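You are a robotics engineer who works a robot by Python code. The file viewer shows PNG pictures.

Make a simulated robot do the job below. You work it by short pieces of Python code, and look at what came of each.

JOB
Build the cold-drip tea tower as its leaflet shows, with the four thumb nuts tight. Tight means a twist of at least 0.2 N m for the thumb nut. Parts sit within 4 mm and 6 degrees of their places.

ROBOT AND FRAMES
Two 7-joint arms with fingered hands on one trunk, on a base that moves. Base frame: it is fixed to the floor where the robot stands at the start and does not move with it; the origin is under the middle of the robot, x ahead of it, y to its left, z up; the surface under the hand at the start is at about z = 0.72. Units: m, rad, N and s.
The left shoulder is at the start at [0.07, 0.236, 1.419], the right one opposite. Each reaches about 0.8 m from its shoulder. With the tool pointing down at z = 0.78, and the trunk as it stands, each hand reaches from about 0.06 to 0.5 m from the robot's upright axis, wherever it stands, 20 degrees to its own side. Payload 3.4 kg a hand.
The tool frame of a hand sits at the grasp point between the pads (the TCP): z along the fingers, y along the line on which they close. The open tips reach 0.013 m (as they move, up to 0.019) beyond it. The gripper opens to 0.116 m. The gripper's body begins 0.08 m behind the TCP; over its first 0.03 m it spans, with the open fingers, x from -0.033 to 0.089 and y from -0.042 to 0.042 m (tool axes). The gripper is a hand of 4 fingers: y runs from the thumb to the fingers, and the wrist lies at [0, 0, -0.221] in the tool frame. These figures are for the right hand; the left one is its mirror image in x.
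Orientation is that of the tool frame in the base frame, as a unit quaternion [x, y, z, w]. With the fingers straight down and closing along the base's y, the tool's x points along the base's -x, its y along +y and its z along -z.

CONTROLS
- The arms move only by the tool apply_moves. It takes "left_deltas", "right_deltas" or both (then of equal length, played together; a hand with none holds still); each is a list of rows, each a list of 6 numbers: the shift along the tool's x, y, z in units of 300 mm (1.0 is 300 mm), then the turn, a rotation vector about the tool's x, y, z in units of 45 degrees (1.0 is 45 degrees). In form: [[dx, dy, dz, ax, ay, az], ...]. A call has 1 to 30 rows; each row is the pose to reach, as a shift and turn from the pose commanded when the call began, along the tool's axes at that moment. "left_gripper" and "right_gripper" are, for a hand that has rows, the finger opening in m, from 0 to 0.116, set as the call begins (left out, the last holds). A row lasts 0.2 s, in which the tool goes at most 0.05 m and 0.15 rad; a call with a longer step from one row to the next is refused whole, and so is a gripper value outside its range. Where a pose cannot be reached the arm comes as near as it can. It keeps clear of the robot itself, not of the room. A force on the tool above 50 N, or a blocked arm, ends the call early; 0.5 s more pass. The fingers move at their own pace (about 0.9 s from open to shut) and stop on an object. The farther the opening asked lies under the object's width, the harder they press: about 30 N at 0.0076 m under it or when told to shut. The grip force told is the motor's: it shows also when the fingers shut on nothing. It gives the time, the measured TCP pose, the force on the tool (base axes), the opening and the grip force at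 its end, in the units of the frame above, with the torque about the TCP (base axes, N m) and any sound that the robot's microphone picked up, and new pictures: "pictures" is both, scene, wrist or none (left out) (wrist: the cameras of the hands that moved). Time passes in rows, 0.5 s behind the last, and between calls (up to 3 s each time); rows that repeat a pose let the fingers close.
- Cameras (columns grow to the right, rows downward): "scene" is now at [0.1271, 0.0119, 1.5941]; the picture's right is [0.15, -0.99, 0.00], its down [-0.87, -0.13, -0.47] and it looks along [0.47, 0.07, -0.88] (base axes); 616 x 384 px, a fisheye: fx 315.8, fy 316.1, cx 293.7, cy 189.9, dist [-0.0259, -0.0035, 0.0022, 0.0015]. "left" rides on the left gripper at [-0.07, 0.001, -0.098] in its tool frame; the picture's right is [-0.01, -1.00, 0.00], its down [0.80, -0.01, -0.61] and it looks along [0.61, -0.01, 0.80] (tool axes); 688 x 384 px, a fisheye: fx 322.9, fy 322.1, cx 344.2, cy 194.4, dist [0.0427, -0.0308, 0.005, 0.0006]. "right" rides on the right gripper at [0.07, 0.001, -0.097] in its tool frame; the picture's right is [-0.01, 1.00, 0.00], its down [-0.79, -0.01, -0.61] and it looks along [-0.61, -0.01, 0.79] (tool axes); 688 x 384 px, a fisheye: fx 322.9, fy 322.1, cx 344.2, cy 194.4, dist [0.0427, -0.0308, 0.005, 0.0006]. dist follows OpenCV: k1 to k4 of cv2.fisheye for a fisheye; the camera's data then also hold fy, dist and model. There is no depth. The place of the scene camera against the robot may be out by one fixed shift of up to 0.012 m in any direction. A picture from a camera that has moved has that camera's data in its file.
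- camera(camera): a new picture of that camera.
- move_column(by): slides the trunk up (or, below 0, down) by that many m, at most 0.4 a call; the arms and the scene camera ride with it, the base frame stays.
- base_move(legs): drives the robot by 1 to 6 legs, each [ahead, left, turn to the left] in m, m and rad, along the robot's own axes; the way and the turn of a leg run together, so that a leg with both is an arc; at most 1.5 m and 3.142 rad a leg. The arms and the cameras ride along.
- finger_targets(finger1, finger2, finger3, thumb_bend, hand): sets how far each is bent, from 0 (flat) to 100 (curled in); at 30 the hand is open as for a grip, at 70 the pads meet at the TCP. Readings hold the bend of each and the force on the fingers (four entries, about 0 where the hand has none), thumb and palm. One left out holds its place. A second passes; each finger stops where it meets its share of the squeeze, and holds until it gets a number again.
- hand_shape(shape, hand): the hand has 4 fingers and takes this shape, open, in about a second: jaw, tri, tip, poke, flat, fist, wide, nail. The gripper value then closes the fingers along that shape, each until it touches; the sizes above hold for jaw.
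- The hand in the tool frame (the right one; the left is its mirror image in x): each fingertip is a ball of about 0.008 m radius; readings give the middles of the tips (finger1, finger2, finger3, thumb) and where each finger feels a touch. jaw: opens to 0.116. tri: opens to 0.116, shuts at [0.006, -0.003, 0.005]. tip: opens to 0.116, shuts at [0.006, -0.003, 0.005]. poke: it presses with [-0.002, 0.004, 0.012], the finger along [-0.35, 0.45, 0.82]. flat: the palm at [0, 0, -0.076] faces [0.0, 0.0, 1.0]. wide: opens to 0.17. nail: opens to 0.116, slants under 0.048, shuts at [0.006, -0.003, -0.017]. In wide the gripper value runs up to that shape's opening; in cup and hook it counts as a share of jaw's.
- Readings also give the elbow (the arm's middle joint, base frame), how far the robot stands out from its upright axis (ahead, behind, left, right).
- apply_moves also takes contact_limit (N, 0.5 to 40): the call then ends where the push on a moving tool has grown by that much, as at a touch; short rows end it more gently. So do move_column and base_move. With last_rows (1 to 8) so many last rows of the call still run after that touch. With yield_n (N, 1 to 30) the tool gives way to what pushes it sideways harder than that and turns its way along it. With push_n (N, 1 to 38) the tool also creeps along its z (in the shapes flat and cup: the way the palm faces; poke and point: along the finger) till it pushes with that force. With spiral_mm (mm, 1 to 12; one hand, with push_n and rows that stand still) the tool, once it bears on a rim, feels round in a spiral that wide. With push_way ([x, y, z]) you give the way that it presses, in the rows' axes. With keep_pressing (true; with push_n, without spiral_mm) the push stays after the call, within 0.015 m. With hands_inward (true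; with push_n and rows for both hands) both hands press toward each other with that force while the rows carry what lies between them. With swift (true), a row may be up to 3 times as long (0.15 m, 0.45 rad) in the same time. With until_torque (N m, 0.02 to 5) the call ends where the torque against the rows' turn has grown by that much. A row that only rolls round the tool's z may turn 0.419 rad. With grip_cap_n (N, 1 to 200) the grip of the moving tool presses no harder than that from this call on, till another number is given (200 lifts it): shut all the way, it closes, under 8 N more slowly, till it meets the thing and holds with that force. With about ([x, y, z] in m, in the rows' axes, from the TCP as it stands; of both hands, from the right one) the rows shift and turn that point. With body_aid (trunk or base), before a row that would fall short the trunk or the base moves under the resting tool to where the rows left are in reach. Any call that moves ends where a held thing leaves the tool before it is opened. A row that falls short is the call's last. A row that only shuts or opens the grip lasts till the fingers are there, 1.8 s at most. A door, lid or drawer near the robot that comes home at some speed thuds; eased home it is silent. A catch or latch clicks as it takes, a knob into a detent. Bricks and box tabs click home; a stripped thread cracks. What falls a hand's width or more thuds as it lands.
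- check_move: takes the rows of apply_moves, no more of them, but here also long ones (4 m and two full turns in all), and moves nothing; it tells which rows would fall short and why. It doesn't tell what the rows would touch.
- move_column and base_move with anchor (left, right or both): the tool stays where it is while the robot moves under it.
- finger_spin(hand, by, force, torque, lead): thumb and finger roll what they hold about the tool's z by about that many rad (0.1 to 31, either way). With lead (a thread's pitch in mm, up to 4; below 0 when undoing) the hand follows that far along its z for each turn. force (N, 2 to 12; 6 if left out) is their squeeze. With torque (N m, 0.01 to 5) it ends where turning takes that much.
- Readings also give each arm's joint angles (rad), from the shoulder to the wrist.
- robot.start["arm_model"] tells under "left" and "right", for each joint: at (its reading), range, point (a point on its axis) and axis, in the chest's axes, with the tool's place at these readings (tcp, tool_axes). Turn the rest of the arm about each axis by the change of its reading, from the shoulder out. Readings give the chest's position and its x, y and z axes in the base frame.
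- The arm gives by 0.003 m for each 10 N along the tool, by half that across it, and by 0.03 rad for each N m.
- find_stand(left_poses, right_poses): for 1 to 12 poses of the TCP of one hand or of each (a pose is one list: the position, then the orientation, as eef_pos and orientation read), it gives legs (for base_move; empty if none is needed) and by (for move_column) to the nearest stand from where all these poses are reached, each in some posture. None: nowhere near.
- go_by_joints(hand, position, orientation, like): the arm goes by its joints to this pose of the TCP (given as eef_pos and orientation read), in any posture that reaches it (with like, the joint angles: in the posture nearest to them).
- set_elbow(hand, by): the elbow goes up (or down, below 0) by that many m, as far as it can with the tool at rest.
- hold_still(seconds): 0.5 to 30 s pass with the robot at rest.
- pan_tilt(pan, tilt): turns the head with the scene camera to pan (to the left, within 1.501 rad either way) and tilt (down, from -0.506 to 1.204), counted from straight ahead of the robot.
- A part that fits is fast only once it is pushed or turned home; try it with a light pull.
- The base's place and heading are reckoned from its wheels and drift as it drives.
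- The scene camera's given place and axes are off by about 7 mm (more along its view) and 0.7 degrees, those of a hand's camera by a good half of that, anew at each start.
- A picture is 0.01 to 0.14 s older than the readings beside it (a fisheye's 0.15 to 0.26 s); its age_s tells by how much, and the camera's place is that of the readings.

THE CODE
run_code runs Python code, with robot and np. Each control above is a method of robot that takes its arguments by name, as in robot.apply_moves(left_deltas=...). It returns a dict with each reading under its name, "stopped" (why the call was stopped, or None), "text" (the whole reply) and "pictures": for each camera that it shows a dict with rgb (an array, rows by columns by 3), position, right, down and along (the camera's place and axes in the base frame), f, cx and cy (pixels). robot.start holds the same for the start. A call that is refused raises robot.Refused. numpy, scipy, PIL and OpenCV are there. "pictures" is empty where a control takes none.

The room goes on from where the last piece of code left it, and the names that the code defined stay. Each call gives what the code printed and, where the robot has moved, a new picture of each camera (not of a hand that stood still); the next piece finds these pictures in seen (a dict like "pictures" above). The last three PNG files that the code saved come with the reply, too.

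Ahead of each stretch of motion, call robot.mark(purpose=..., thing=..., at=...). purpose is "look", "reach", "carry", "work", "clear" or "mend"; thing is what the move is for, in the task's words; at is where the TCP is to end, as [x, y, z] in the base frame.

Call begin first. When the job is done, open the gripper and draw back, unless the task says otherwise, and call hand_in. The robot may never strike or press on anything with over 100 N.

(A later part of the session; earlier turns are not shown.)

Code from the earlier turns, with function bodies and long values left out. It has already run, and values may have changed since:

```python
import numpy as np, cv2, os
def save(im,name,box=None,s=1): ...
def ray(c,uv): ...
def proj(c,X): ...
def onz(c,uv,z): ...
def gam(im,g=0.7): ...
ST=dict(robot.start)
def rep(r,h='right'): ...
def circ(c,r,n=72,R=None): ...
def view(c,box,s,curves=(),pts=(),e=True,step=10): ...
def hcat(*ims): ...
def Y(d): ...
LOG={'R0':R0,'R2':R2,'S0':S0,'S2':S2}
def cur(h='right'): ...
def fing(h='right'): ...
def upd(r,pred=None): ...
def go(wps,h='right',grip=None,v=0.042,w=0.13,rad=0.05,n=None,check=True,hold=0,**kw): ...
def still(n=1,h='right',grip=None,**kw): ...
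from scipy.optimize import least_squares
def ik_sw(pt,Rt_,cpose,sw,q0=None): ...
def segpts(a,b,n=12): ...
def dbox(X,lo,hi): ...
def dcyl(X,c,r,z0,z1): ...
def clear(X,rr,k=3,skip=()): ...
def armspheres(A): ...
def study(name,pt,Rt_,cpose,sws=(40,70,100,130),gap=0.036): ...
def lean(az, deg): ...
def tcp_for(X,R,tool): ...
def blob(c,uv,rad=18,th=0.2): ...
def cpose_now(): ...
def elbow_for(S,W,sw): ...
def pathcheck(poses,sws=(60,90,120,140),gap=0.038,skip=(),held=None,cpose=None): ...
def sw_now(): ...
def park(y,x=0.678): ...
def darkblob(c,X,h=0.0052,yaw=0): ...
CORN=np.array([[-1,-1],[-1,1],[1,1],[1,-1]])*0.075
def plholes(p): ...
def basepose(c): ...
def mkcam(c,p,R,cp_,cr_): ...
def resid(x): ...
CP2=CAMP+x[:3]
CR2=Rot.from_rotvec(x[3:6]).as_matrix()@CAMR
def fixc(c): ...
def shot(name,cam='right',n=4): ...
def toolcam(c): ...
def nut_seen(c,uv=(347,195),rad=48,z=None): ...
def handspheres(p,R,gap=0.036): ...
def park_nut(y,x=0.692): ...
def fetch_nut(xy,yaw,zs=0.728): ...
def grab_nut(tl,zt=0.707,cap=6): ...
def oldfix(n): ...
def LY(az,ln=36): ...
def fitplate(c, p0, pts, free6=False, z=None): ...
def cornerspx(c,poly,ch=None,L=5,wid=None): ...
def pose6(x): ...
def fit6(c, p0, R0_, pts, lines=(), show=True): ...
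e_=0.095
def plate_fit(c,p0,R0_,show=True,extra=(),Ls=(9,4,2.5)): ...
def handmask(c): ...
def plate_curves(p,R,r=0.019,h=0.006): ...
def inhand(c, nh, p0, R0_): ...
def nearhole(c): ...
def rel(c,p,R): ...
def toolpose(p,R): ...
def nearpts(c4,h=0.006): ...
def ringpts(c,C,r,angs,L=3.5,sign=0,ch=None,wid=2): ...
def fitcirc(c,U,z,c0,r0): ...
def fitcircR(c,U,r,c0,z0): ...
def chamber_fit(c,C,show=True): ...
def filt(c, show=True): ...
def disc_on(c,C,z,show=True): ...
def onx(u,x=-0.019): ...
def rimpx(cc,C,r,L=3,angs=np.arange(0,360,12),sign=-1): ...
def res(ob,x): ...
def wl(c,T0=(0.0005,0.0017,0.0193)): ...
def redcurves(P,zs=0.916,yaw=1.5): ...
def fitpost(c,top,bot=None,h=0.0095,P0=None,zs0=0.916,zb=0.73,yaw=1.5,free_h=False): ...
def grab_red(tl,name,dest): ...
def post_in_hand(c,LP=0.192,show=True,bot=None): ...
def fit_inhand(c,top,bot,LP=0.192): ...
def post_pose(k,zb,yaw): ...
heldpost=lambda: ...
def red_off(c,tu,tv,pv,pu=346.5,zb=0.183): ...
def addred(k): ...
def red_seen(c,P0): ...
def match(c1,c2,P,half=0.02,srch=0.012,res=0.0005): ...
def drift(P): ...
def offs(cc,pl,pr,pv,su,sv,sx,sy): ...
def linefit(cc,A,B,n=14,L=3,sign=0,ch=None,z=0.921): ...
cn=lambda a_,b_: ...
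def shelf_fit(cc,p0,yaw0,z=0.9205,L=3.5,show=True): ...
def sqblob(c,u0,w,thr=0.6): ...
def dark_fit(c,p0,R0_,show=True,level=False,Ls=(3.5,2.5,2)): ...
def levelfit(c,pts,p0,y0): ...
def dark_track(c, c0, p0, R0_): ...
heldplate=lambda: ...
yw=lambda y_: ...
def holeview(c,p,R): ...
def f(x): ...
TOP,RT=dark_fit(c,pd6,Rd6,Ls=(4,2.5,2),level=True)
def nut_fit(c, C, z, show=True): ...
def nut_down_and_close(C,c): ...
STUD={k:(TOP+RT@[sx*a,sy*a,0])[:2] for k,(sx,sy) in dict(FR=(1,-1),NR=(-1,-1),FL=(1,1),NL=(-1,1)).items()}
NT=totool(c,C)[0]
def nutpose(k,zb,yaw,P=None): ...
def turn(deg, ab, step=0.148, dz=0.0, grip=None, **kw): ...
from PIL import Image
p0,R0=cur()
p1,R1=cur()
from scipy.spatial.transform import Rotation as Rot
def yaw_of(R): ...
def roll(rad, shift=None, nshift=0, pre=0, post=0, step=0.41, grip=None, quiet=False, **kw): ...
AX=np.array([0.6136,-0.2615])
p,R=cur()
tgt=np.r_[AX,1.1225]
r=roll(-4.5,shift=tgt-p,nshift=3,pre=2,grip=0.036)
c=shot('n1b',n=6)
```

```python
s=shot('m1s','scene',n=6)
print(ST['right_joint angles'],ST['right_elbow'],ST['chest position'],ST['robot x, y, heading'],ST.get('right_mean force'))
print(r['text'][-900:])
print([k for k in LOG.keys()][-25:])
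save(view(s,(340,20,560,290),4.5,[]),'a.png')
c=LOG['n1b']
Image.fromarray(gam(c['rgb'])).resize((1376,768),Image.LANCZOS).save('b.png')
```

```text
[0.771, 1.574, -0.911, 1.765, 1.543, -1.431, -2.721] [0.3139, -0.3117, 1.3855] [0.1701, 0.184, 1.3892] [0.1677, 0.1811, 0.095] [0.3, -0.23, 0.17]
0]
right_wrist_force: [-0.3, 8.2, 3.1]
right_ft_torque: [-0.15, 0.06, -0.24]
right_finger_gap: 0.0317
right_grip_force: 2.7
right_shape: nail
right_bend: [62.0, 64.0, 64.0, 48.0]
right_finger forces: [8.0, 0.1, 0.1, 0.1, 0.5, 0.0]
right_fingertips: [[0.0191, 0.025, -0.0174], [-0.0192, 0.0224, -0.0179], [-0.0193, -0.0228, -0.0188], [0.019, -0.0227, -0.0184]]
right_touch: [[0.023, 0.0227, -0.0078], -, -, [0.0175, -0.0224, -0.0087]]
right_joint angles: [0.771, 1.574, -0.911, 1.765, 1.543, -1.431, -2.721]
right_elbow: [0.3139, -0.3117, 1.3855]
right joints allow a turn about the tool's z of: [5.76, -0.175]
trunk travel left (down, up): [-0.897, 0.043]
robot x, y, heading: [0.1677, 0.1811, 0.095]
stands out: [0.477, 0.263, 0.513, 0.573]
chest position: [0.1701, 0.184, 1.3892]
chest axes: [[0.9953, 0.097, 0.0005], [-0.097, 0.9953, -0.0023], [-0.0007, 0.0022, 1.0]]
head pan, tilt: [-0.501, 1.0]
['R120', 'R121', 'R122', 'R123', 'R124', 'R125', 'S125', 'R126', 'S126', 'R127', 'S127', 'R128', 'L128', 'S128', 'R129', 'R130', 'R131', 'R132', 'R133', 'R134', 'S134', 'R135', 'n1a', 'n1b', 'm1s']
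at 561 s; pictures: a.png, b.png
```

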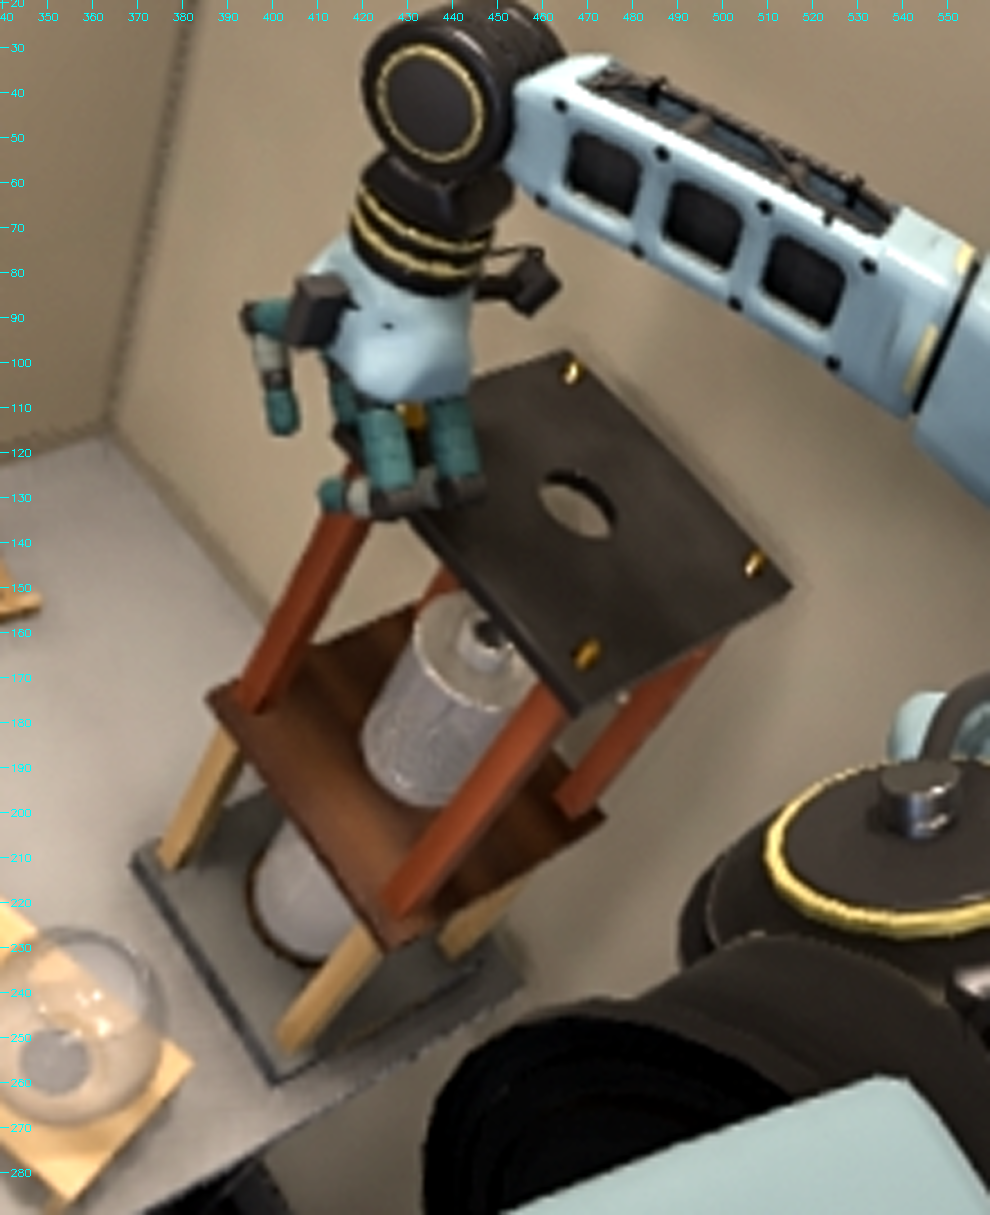

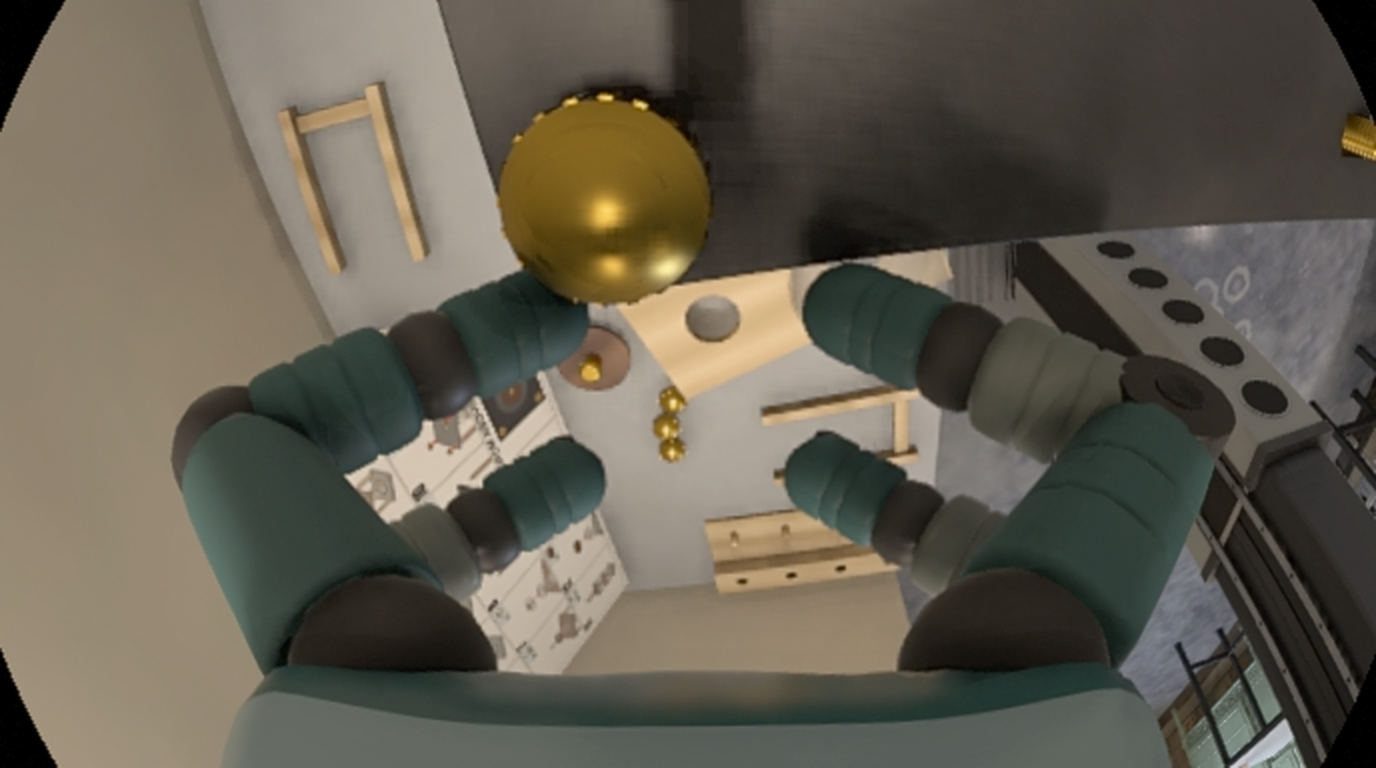

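```python
s0=LOG['S134']; s1=LOG['m1s']
print(e_,CORN, s0['position'],s1['position'])
box=(350,80,540,280)
a=view(s0,box,3.6,plate_curves(TOP,RT),e=False); b=view(s1,box,3.6,plate_curves(TOP,RT),e=False)
save(hcat(a,b),'a.png')
a=view(s0,(355,160,485,275),5.2,[],e=True); b=view(s1,(355,160,485,275),5.2,[],e=True)
save(hcat(a,b),'b.png')
```

```text
0.095 [[-0.075 -0.075]
 [-0.075  0.075]
 [ 0.075  0.075]
 [ 0.075 -0.075]] [0.2944 0.1544 1.5712] [0.2923 0.1588 1.5713]
at 561 s; pictures: a.png, b.png
```

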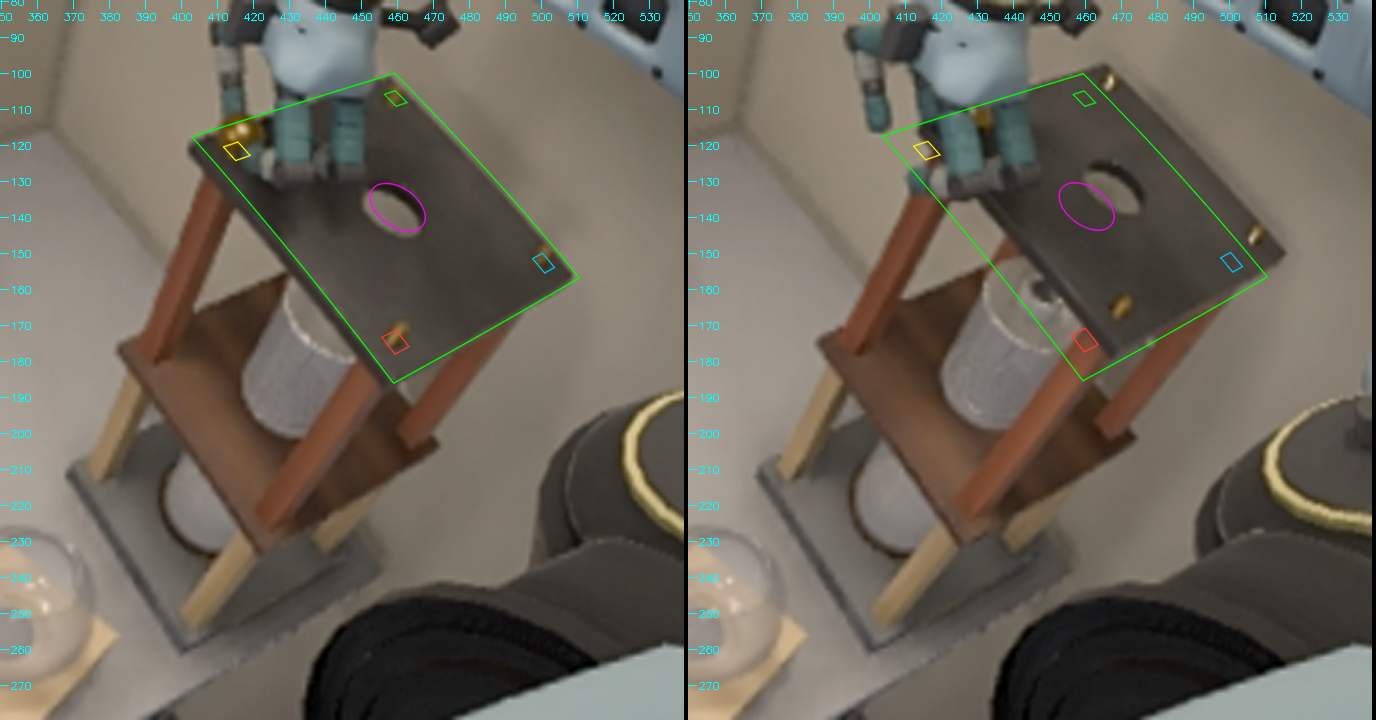

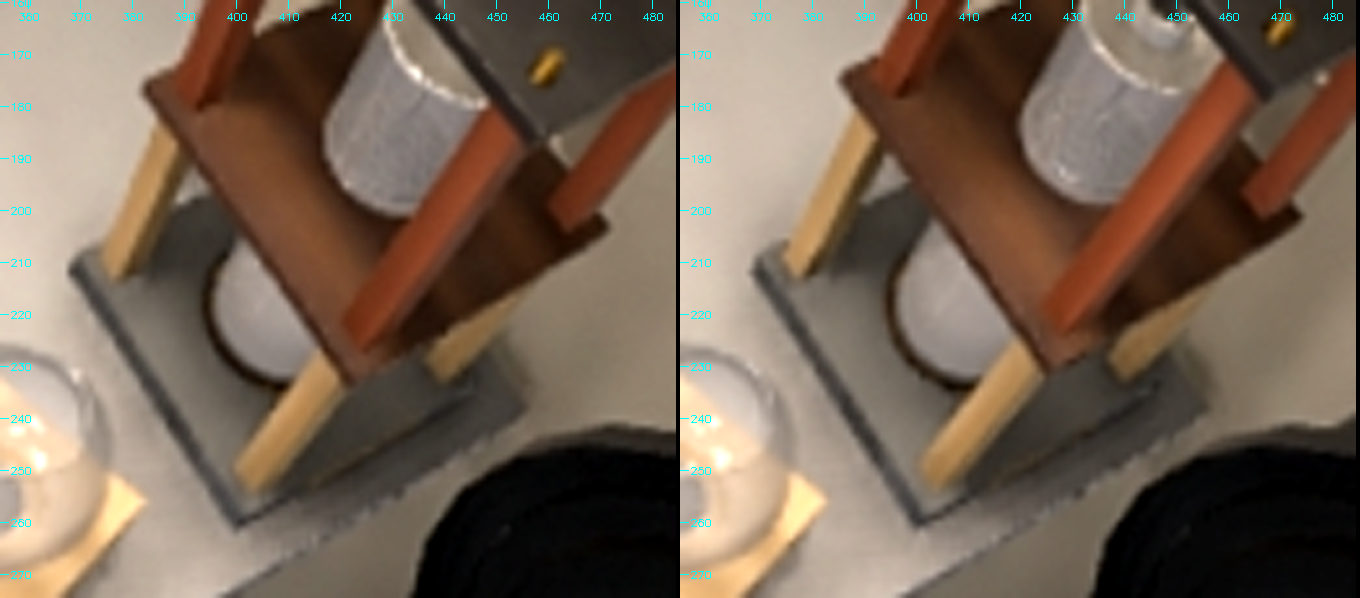

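```python
c=LOG['n1b']
# bias of the scene camera from the upright picture
P=lambda x,y,z=0: np.array([x,y,z])
pts={'cFR':P(.095,-.095),'cNR':P(-.095,-.095),'cNL':P(-.095,.095),'sFR':P(.075,-.075,.007),'sNR':P(-.075,-.075,.007),'sNL':P(-.075,.075,.007),'hole':P(0,0)}
u0={'cFR':(458.8,101.2),'cNR':(509.3,157.5),'cNL':(458.3,186.3),'sFR':(459.8,105.6),'sNR':(500.6,151.3),'sNL':(459.7,172.2),'hole':(458.0,137.5)}
u1={'cFR':(465.5,97),'cNR':(515.3,149.6),'cNL':(468.3,176.3),'sFR':(466.8,102),'sNR':(507.1,144.6),'sNL':(469.9,164.8),'hole':(467.8,131.0)}
bias=np.mean([np.array(u0[k])-proj(s0,TOP+RT@pts[k])[0] for k in pts],0); print(bias)
def res(x):
    R=Rot.from_rotvec(x[3:]).as_matrix()@RT; p=TOP+x[:3]
    o=[proj(s1,p+R@pts[k])[0]+bias-np.array(u1[k]) for k in pts]
    # hand camera: left edge and far edge of the plate, NL stud, nut
    out=list(np.concatenate(o))
    for uv,ax,val in [((345,139.5),1,.095),((470,122.5),1,.095),((640,110),1,.095),((221,2),0,.095),((246,90),0,.095)]:
        d=ray(c,np.array([uv]))[0]; n=R[:,2]; t=(p-c['position'])@n/(d@n); X=R.T@(c['position']+t*d-p); out.append((X[ax]-val)*1500)
    return np.array(out)
sol=least_squares(res,np.zeros(6)); print(sol.x[:3],np.degrees(sol.x[3:]),sol.fun.round(1))
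Rn=Rot.from_rotvec(sol.x[3:]).as_matrix()@RT; pn=TOP+sol.x[:3]
p,R=cur(); T=p+R@np.array([0.023,0.0227,-0.0078]); Tl=Rn.T@(T-pn); print('touch',T,'in plate',Tl,'upright',TOP+RT@Tl)
print('FL stud now',pn+Rn@P(.075,.075))
for z in (0.010,0.013,0.016,0.019): print(z,proj(c,pn+Rn@P(.075,.075,z)), np.ptp(proj(c,circ(pn+Rn@P(.075,.075,z),0.0134)),axis=0))
save(view(c,(150,0,688,260),2.5,plate_curves(pn,Rn)+[circ(pn+Rn@P(.075,.075,z),0.0134,R=Rn) for z in (0.018,)],e=False),'a.png')
```

```text
[-1.0075  0.6235]
[ 0.0051 -0.0336  0.0016] [0.0701 0.9885 0.6102] [-0.8 -0.   0.5  0.7  0.8  1.3 -0.5 -0.6  0.5 -0.2  0.4 -0.1 -0.2  0.7  0.5 -0.1 -0.4 -0.6 -0. ]
touch [ 0.5862 -0.2748  1.1326] in plate [0.0446 0.0957 0.0051] upright [ 0.582  -0.2416  1.1316]
FL stud now [ 0.6172 -0.2944  1.127 ]
0.01 [[304.9933  96.3701]] [95.7147 89.8021]
0.013 [[303.5845 100.1249]] [98.5489 92.2022]
0.016 [[302.0919 104.1233]] [101.5431  94.7053]
0.019 [[300.5085 108.3886]] [104.7099  97.3146]
at 561 s; pictures: a.png
```

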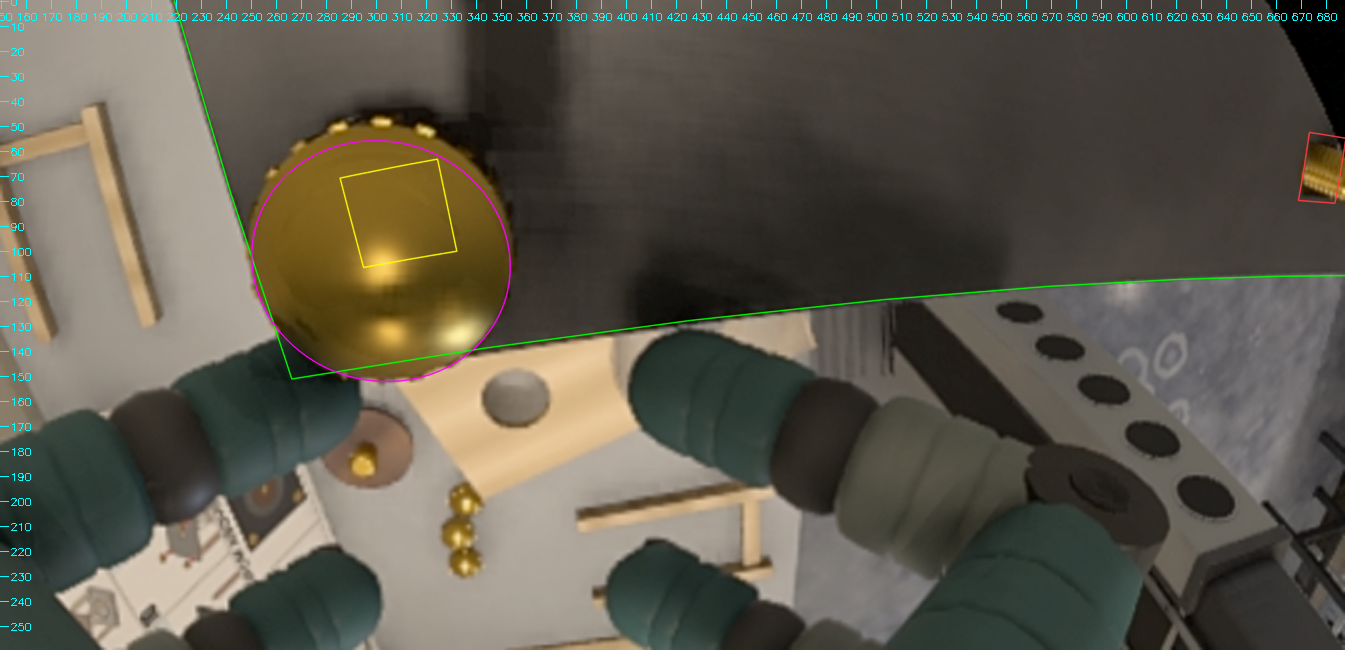

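```python
p,R=cur()
robot.mark(purpose='mend',thing='tower top (let it come upright)',at=[float(v) for v in p+[-0.003,0.034,-0.002]])
sh=R.T@np.array([-0.002,0.038,-0.0005]); n=18
f=(1-np.cos(np.linspace(0,np.pi,n+1)[1:]))/2
rows=[[float(v) for v in np.r_[sh*a/0.3,0,0,0]] for a in f]+[[float(v) for v in np.r_[sh/0.3,0,0,0]]]*3
r=upd(robot.apply_moves(right_deltas=rows)); rep(r); fing(); print(r.get('right_mean force'),r.get('sound'))
c=shot('m2',n=6); s=shot('m2s','scene',n=6)
a=view(s,(350,80,540,280),3.6,plate_curves(TOP,RT),e=False); b=view(c,(150,0,450,288),2.5,plate_curves(TOP,RT),e=False)
save(hcat(a,b),'a.png')
```

```text
stopped None | p [ 0.6107 -0.2227  1.1234] rv [-0.4 -0.  82.8] F [-0.3, -0.7, 5.1] T [-0.08, -0.09, -0.05] gap 0.0351 grip 0.0 elbow [0.3204, -0.316, 1.3789] t 565.4
{'right_finger_gap': 0.0351, 'right_shape': 'nail', 'right_bend': [61.0, 61.0, 61.0, 48.0], 'right_finger forces': [0.2, 0.0, 0.0, 0.0, 5.0, 0.0], 'right_fingertips': [[0.0189, 0.0261, -0.0165], [-0.0196, 0.0253, -0.0173], [-0.019, -0.0245, -0.0169], [0.0186, -0.0252, -0.0177]], 'right_touch': [None, None, None, [0.0182, -0.0244, -0.0081]]}
[-0.42, -0.33, 3.6] None
at 565 s; pictures: scene, right, a.png
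```

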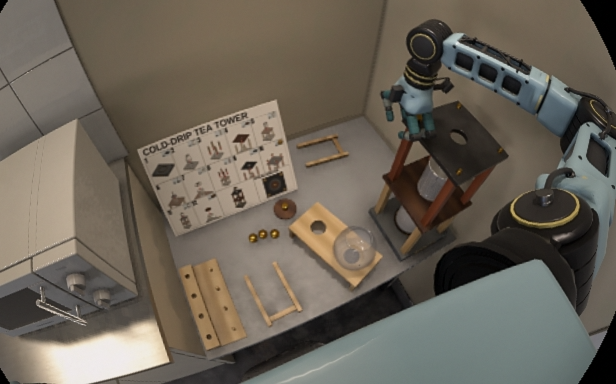

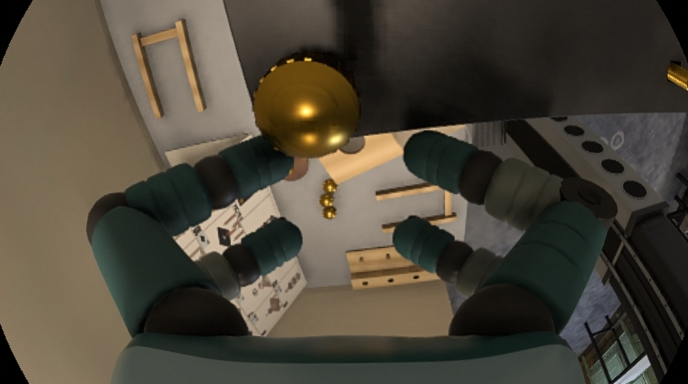

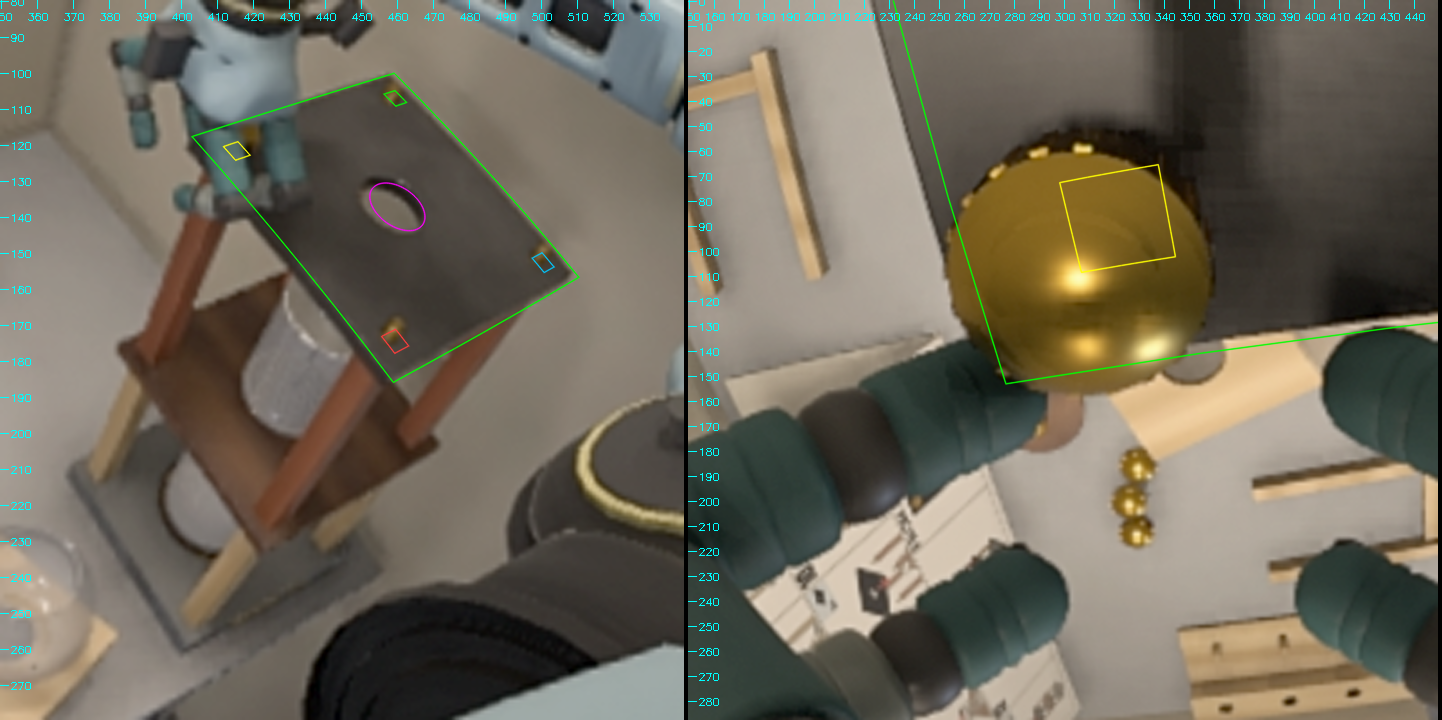

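```python
ims=[]
for k in ('R134','n1a'):
    c=LOG[k]; print(k,c['tcp'],yaw_of(c['Rt']))
    ims.append(view(c,(180,120,688,340),2.7,plate_curves(TOP,RT),e=False))
save(np.vstack(ims),'a.png')
```

```text
R134 [ 0.6068 -0.2807  1.1287] 70.07614434782342
n1a [ 0.6356 -0.2599  1.128 ] -174.85418559408353
at 565 s; pictures: a.png
```

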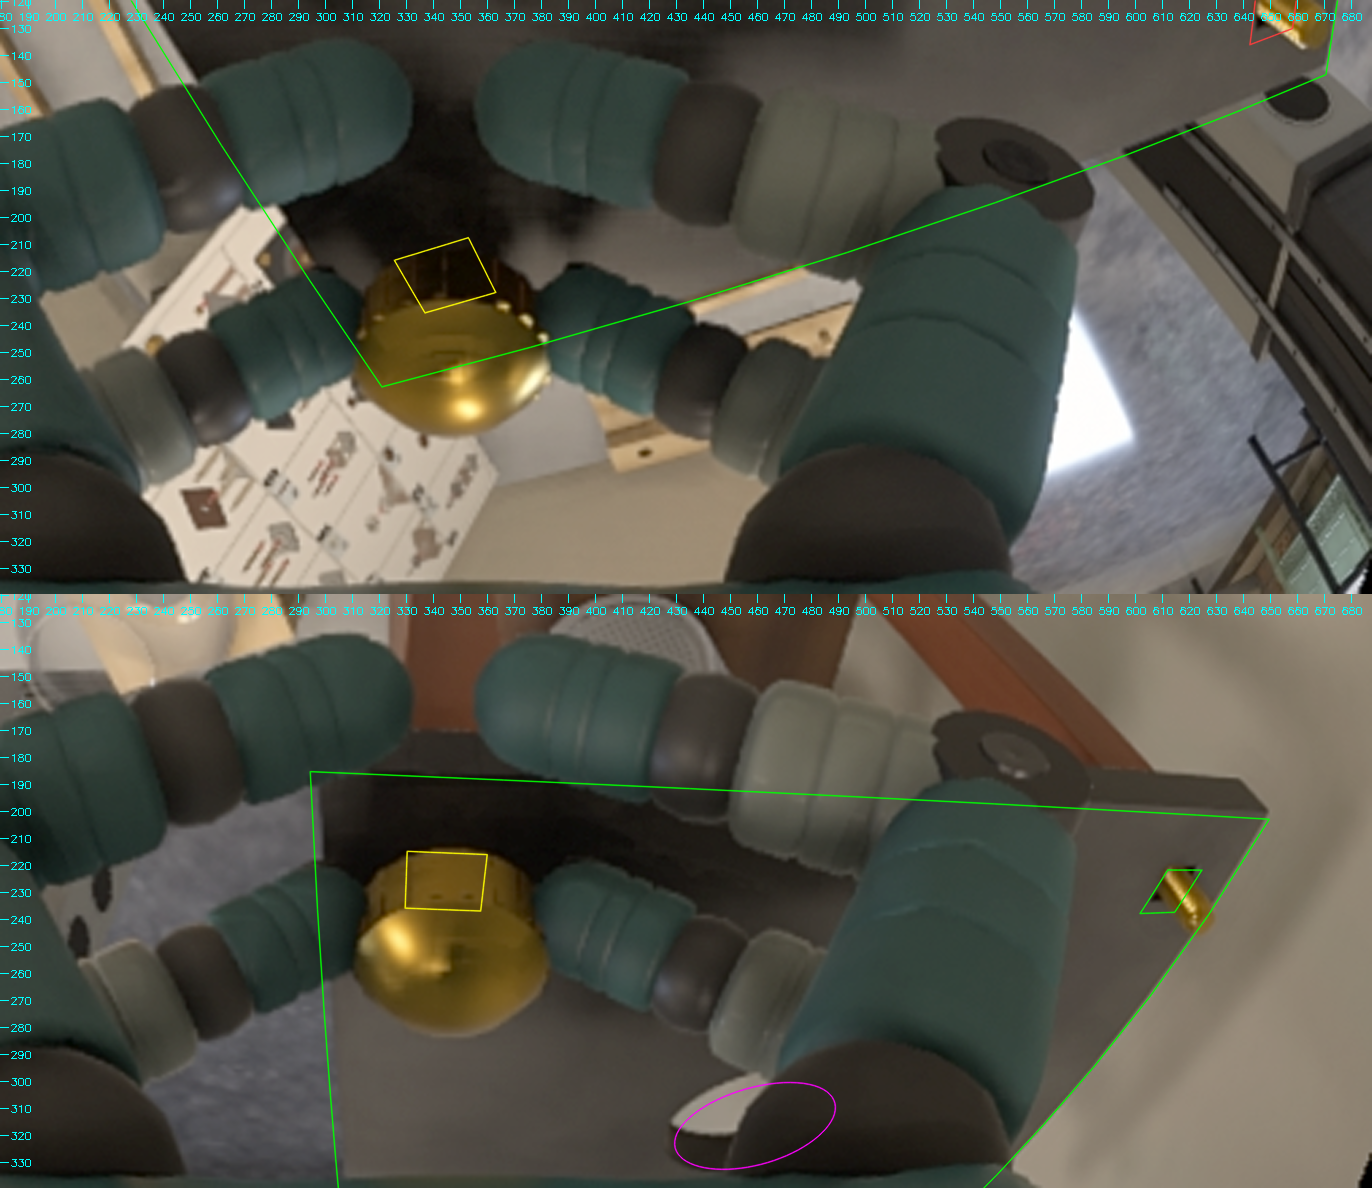

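```python
c=LOG['m2']; s=shot('m2s','scene',n=10); s0=LOG['S134']
a=view(s0,(395,90,520,200),5.4,[],e=True); b=view(s,(395,90,520,200),5.4,[],e=True)
a2=view(s0,(360,160,485,270),5.4,[],e=True); b2=view(s,(360,160,485,270),5.4,[],e=True)
save(np.vstack([hcat(a,b),hcat(a2,b2)]),'a.png')
save(view(c,(600,20,688,130),9,plate_curves(TOP,RT),e=True),'b.png')
print(s0['position'],s['position'],s0['along'],s['along'])
```

```text
[0.2944 0.1544 1.5712] [0.2935 0.1553 1.5713] [ 0.4958 -0.2119 -0.8422] [ 0.4963 -0.2124 -0.8418]
at 565 s; pictures: a.png, b.png
```

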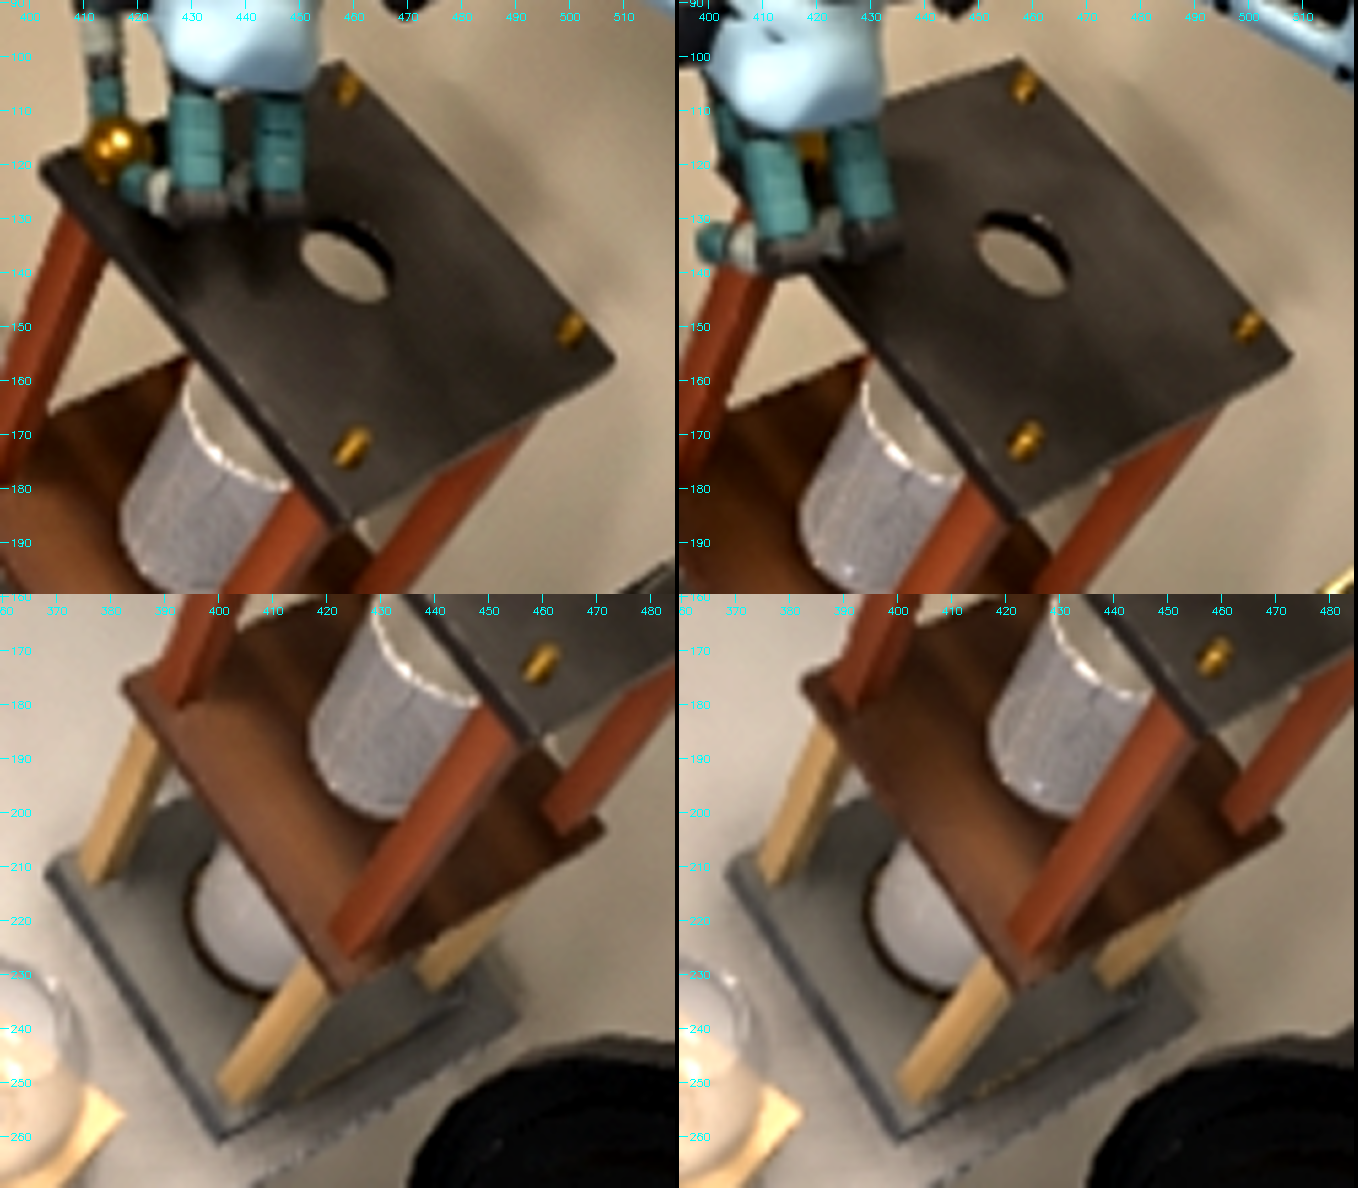

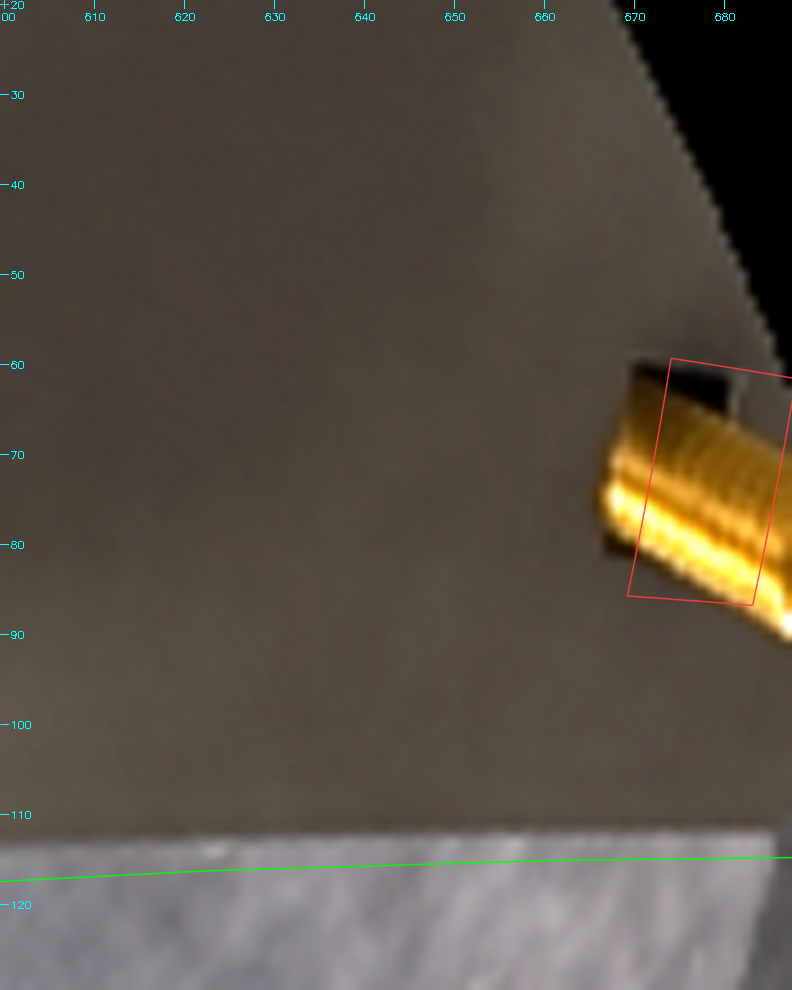

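```python
p,R=cur(); R=Y(yaw_of(R))
tgt=np.array([0.6142,-0.262,1.143])
robot.mark(purpose='reach',thing='thumb nut',at=[0.6142,-0.262,1.127])
r=go([(p+[0.002,0.002,0.018],R),((0.6142,-0.240,1.147),R),(tgt,R)],v=0.012,rad=0.012)
c=shot('m3',n=6); fing()
for z in (1.1425,1.1455,1.1485,1.1515):
    print(z,end=' '); C=nut_fit(c,np.r_[onz(c,np.array([[345.,188.]]),z)[0][:2],z],z)
save(view(c,(200,80,490,300),4.5,plate_curves(TOP,RT)+[circ(C,0.0134)],e=False),'a.png')
```

```text
stopped None | p [ 0.6148 -0.2623  1.1423] rv [ 0.3  0.1 82.8] F [0.6, -0.8, -0.6] T [-0.01, -0.02, 0.03] gap 0.0368 grip 0.0 elbow [0.3189, -0.3174, 1.3888] t 567.4
{'right_finger_gap': 0.0368, 'right_shape': 'nail', 'right_bend': [61.0, 61.0, 61.0, 48.0], 'right_finger forces': [0.1, 0.0, 0.0, 0.1, 0.1, 0.1], 'right_fingertips': [[0.0189, 0.0261, -0.0165], [-0.0196, 0.0253, -0.0173], [-0.019, -0.0245, -0.0169], [0.0173, -0.0252, -0.0165]], 'right_touch': [None, None, None, [0.0182, -0.0244, -0.0081]]}
1.1425 nut [ 0.6147 -0.2588  0.0142] res 0.0002 tool [-0.0035  0.0005 -0.0002]
1.1455 nut [ 0.6143 -0.2608  0.0138] res 0.0002 tool [-0.0014  0.0007 -0.0032]
1.1485 nut [ 0.614  -0.2641  0.0138] res 0.0003 tool [ 0.0019  0.0005 -0.0062]
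1.1515 nut [ 0.6136 -0.2671  0.0138] res 0.0004 tool [ 0.0049  0.0006 -0.0092]
at 567 s; pictures: scene, right, a.png
```

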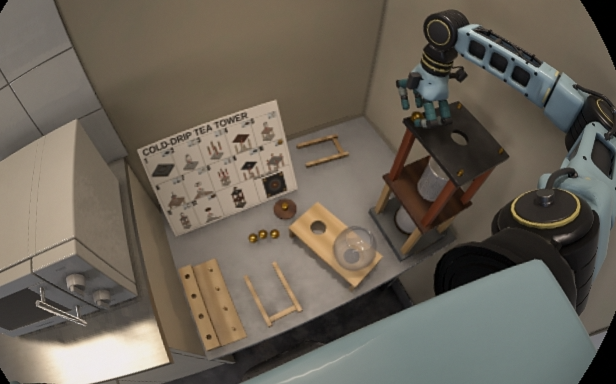

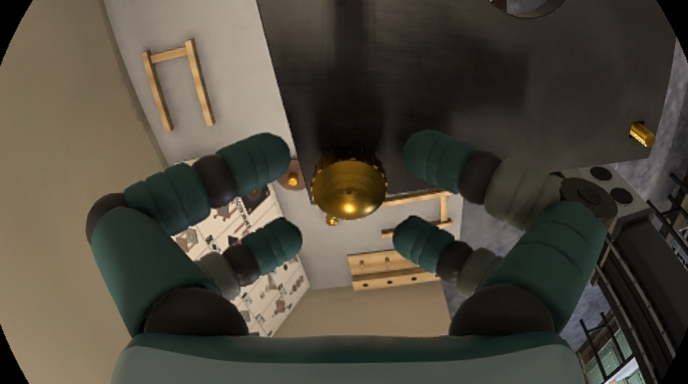

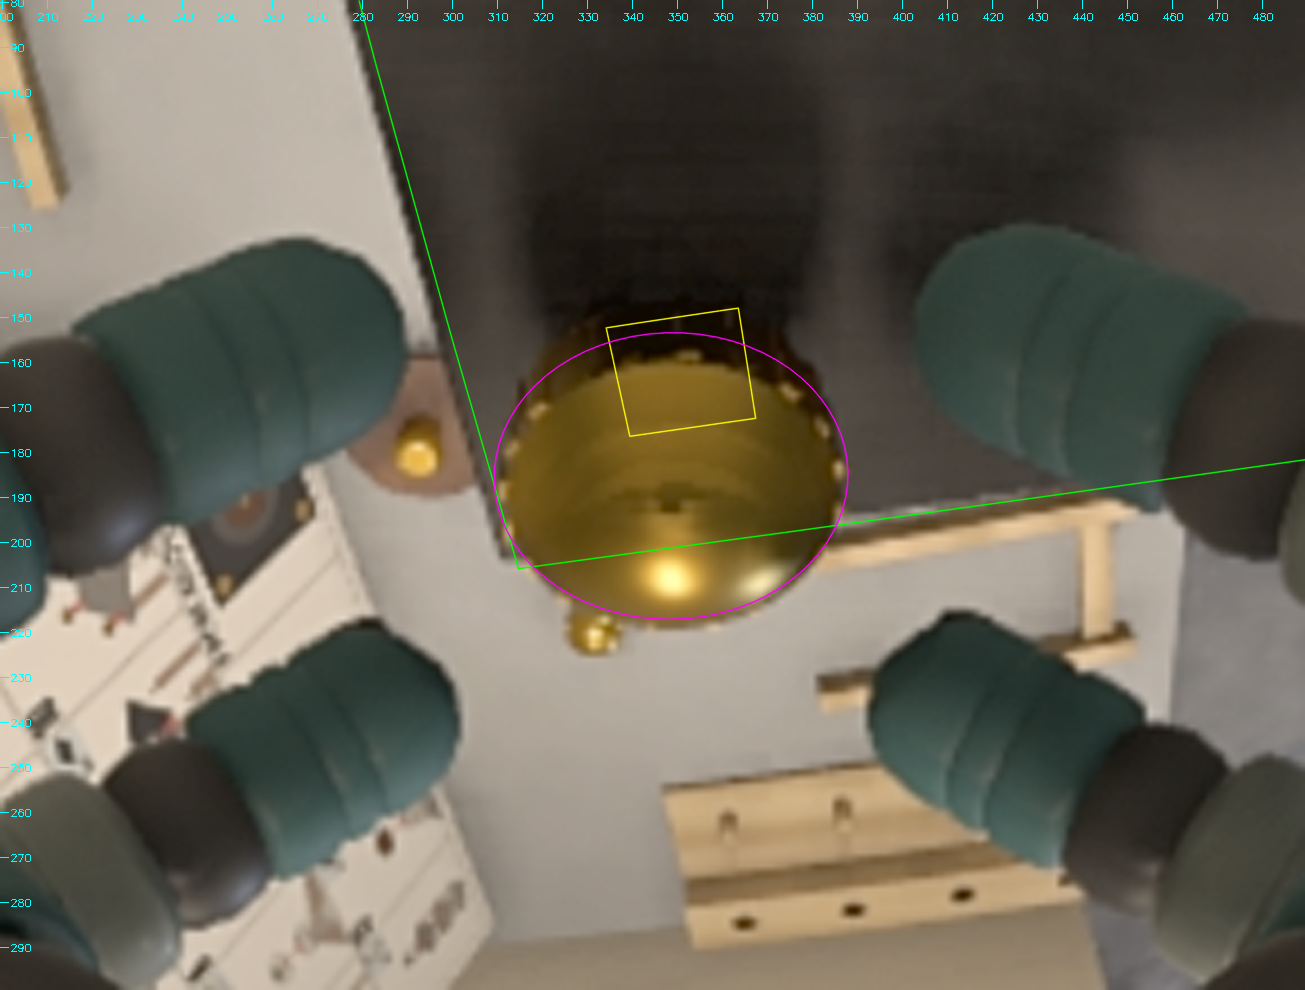

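```python
p,R=cur()
tgt=np.array([0.6143,-0.2622,1.1268])
r=go([(tgt,Y(yaw_of(R)))],v=0.005,contact_limit=2.0)
c=shot('m4',n=6)
for z in (1.1425,1.1455,1.1485):
    print(z,end=' '); C=nut_fit(c,np.r_[onz(c,np.array([[347.,213.]]),z)[0][:2],z],z)
ST['right_touch']=None
r=still(1,grip=0.0,grip_cap_n=8); fing()
c2=shot('m5',n=6)
save(hcat(view(c,(250,110,440,290),3.6,[],e=False),view(c2,(250,110,440,290),3.6,[],e=False)),'a.png')
```

```text
stopped None | p [ 0.6145 -0.2625  1.1264] rv [ 0.1  0.1 82.9] F [-0.1, 0.5, 0.6] T [-0.06, -0.01, 0.0] gap 0.0368 grip 0.1 elbow [0.3129, -0.3192, 1.385] t 568.9
1.1425 nut [ 0.6143 -0.2599  0.0139] res 0.0003 tool [-0.0027  0.0005 -0.0161]
1.1455 nut [ 0.6136 -0.2628  0.0139] res 0.0003 tool [ 0.0003  0.0008 -0.0191]
1.1485 nut [ 0.6132 -0.2665  0.0138] res 0.0003 tool [ 0.0041  0.0008 -0.0221]
stopped None | p [ 0.6146 -0.2629  1.1257] rv [ 0.1  0.1 82.8] F [-0.4, 0.3, 0.1] T [0.0, 0.0, -0.01] gap 0.0 grip 8.1 elbow [0.3129, -0.3192, 1.385] t 570.9
{'right_finger_gap': 0.0, 'right_shape': 'nail', 'right_bend': [76.0, 76.0, 77.0, 56.0], 'right_finger forces': [0.0, 0.1, 0.1, 0.0, 0.0, 0.0], 'right_fingertips': [[0.0191, 0.0056, -0.0176], [-0.0184, 0.007, -0.018], [-0.0187, -0.0061, -0.0178], [0.0192, -0.0055, -0.0182]], 'right_touch': None}
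at 571 s; pictures: scene, right, a.png
```

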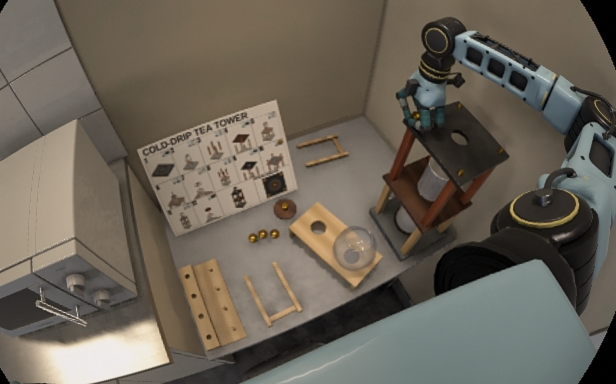

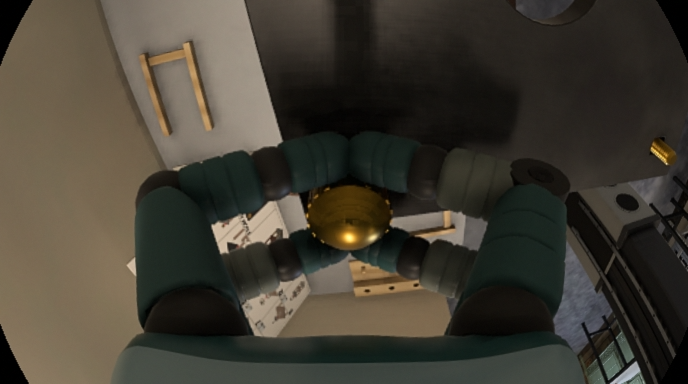

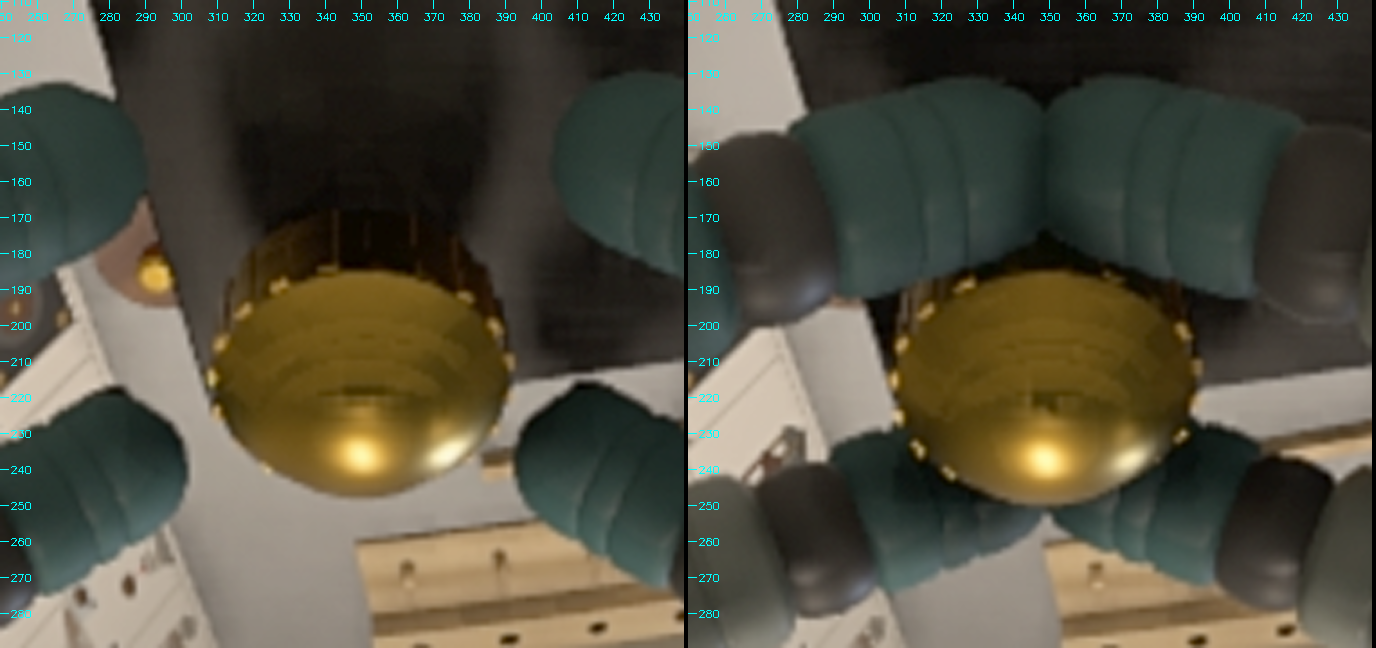

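```python
print(CP2,Rot.from_matrix(CR2).as_rotvec() if CR2.shape==(3,3) else CR2)
for k in ('R128','R129','R130','tmp','R131','R132','R133','R134','R135','n1a','m4'):
    print(k,LOG[k]['tcp'].round(4),round(yaw_of(LOG[k]['Rt'])))
box=(295,190,400,295)
ims=[view(LOG[k],box,4.3,[],e=False) for k in ('tmp','R131','R132','R133','R134','n1a')]
save(np.vstack([hcat(*ims[:3]),hcat(*ims[3:])]),'a.png')
```

```text
[ 0.0694  0.0004 -0.0982] [-0.5035 -0.5144  1.5284]
R128 [ 0.6104 -0.3214  1.1821] -96
R129 [0.694  0.1794 0.7797] -90
R130 [0.6952 0.1755 0.7216] -90
tmp [0.6953 0.1755 0.7128] -90
R131 [0.6952 0.1754 0.7128] -90
R132 [0.6957 0.175  0.8831] -90
R133 [ 0.6064 -0.2805  1.1572] 70
R134 [ 0.6068 -0.2807  1.1287] 70
R135 [ 0.6352 -0.26    1.1276] -175
n1a [ 0.6356 -0.2599  1.128 ] -175
m4 [ 0.6145 -0.2625  1.1264] 83
at 571 s; pictures: a.png
```

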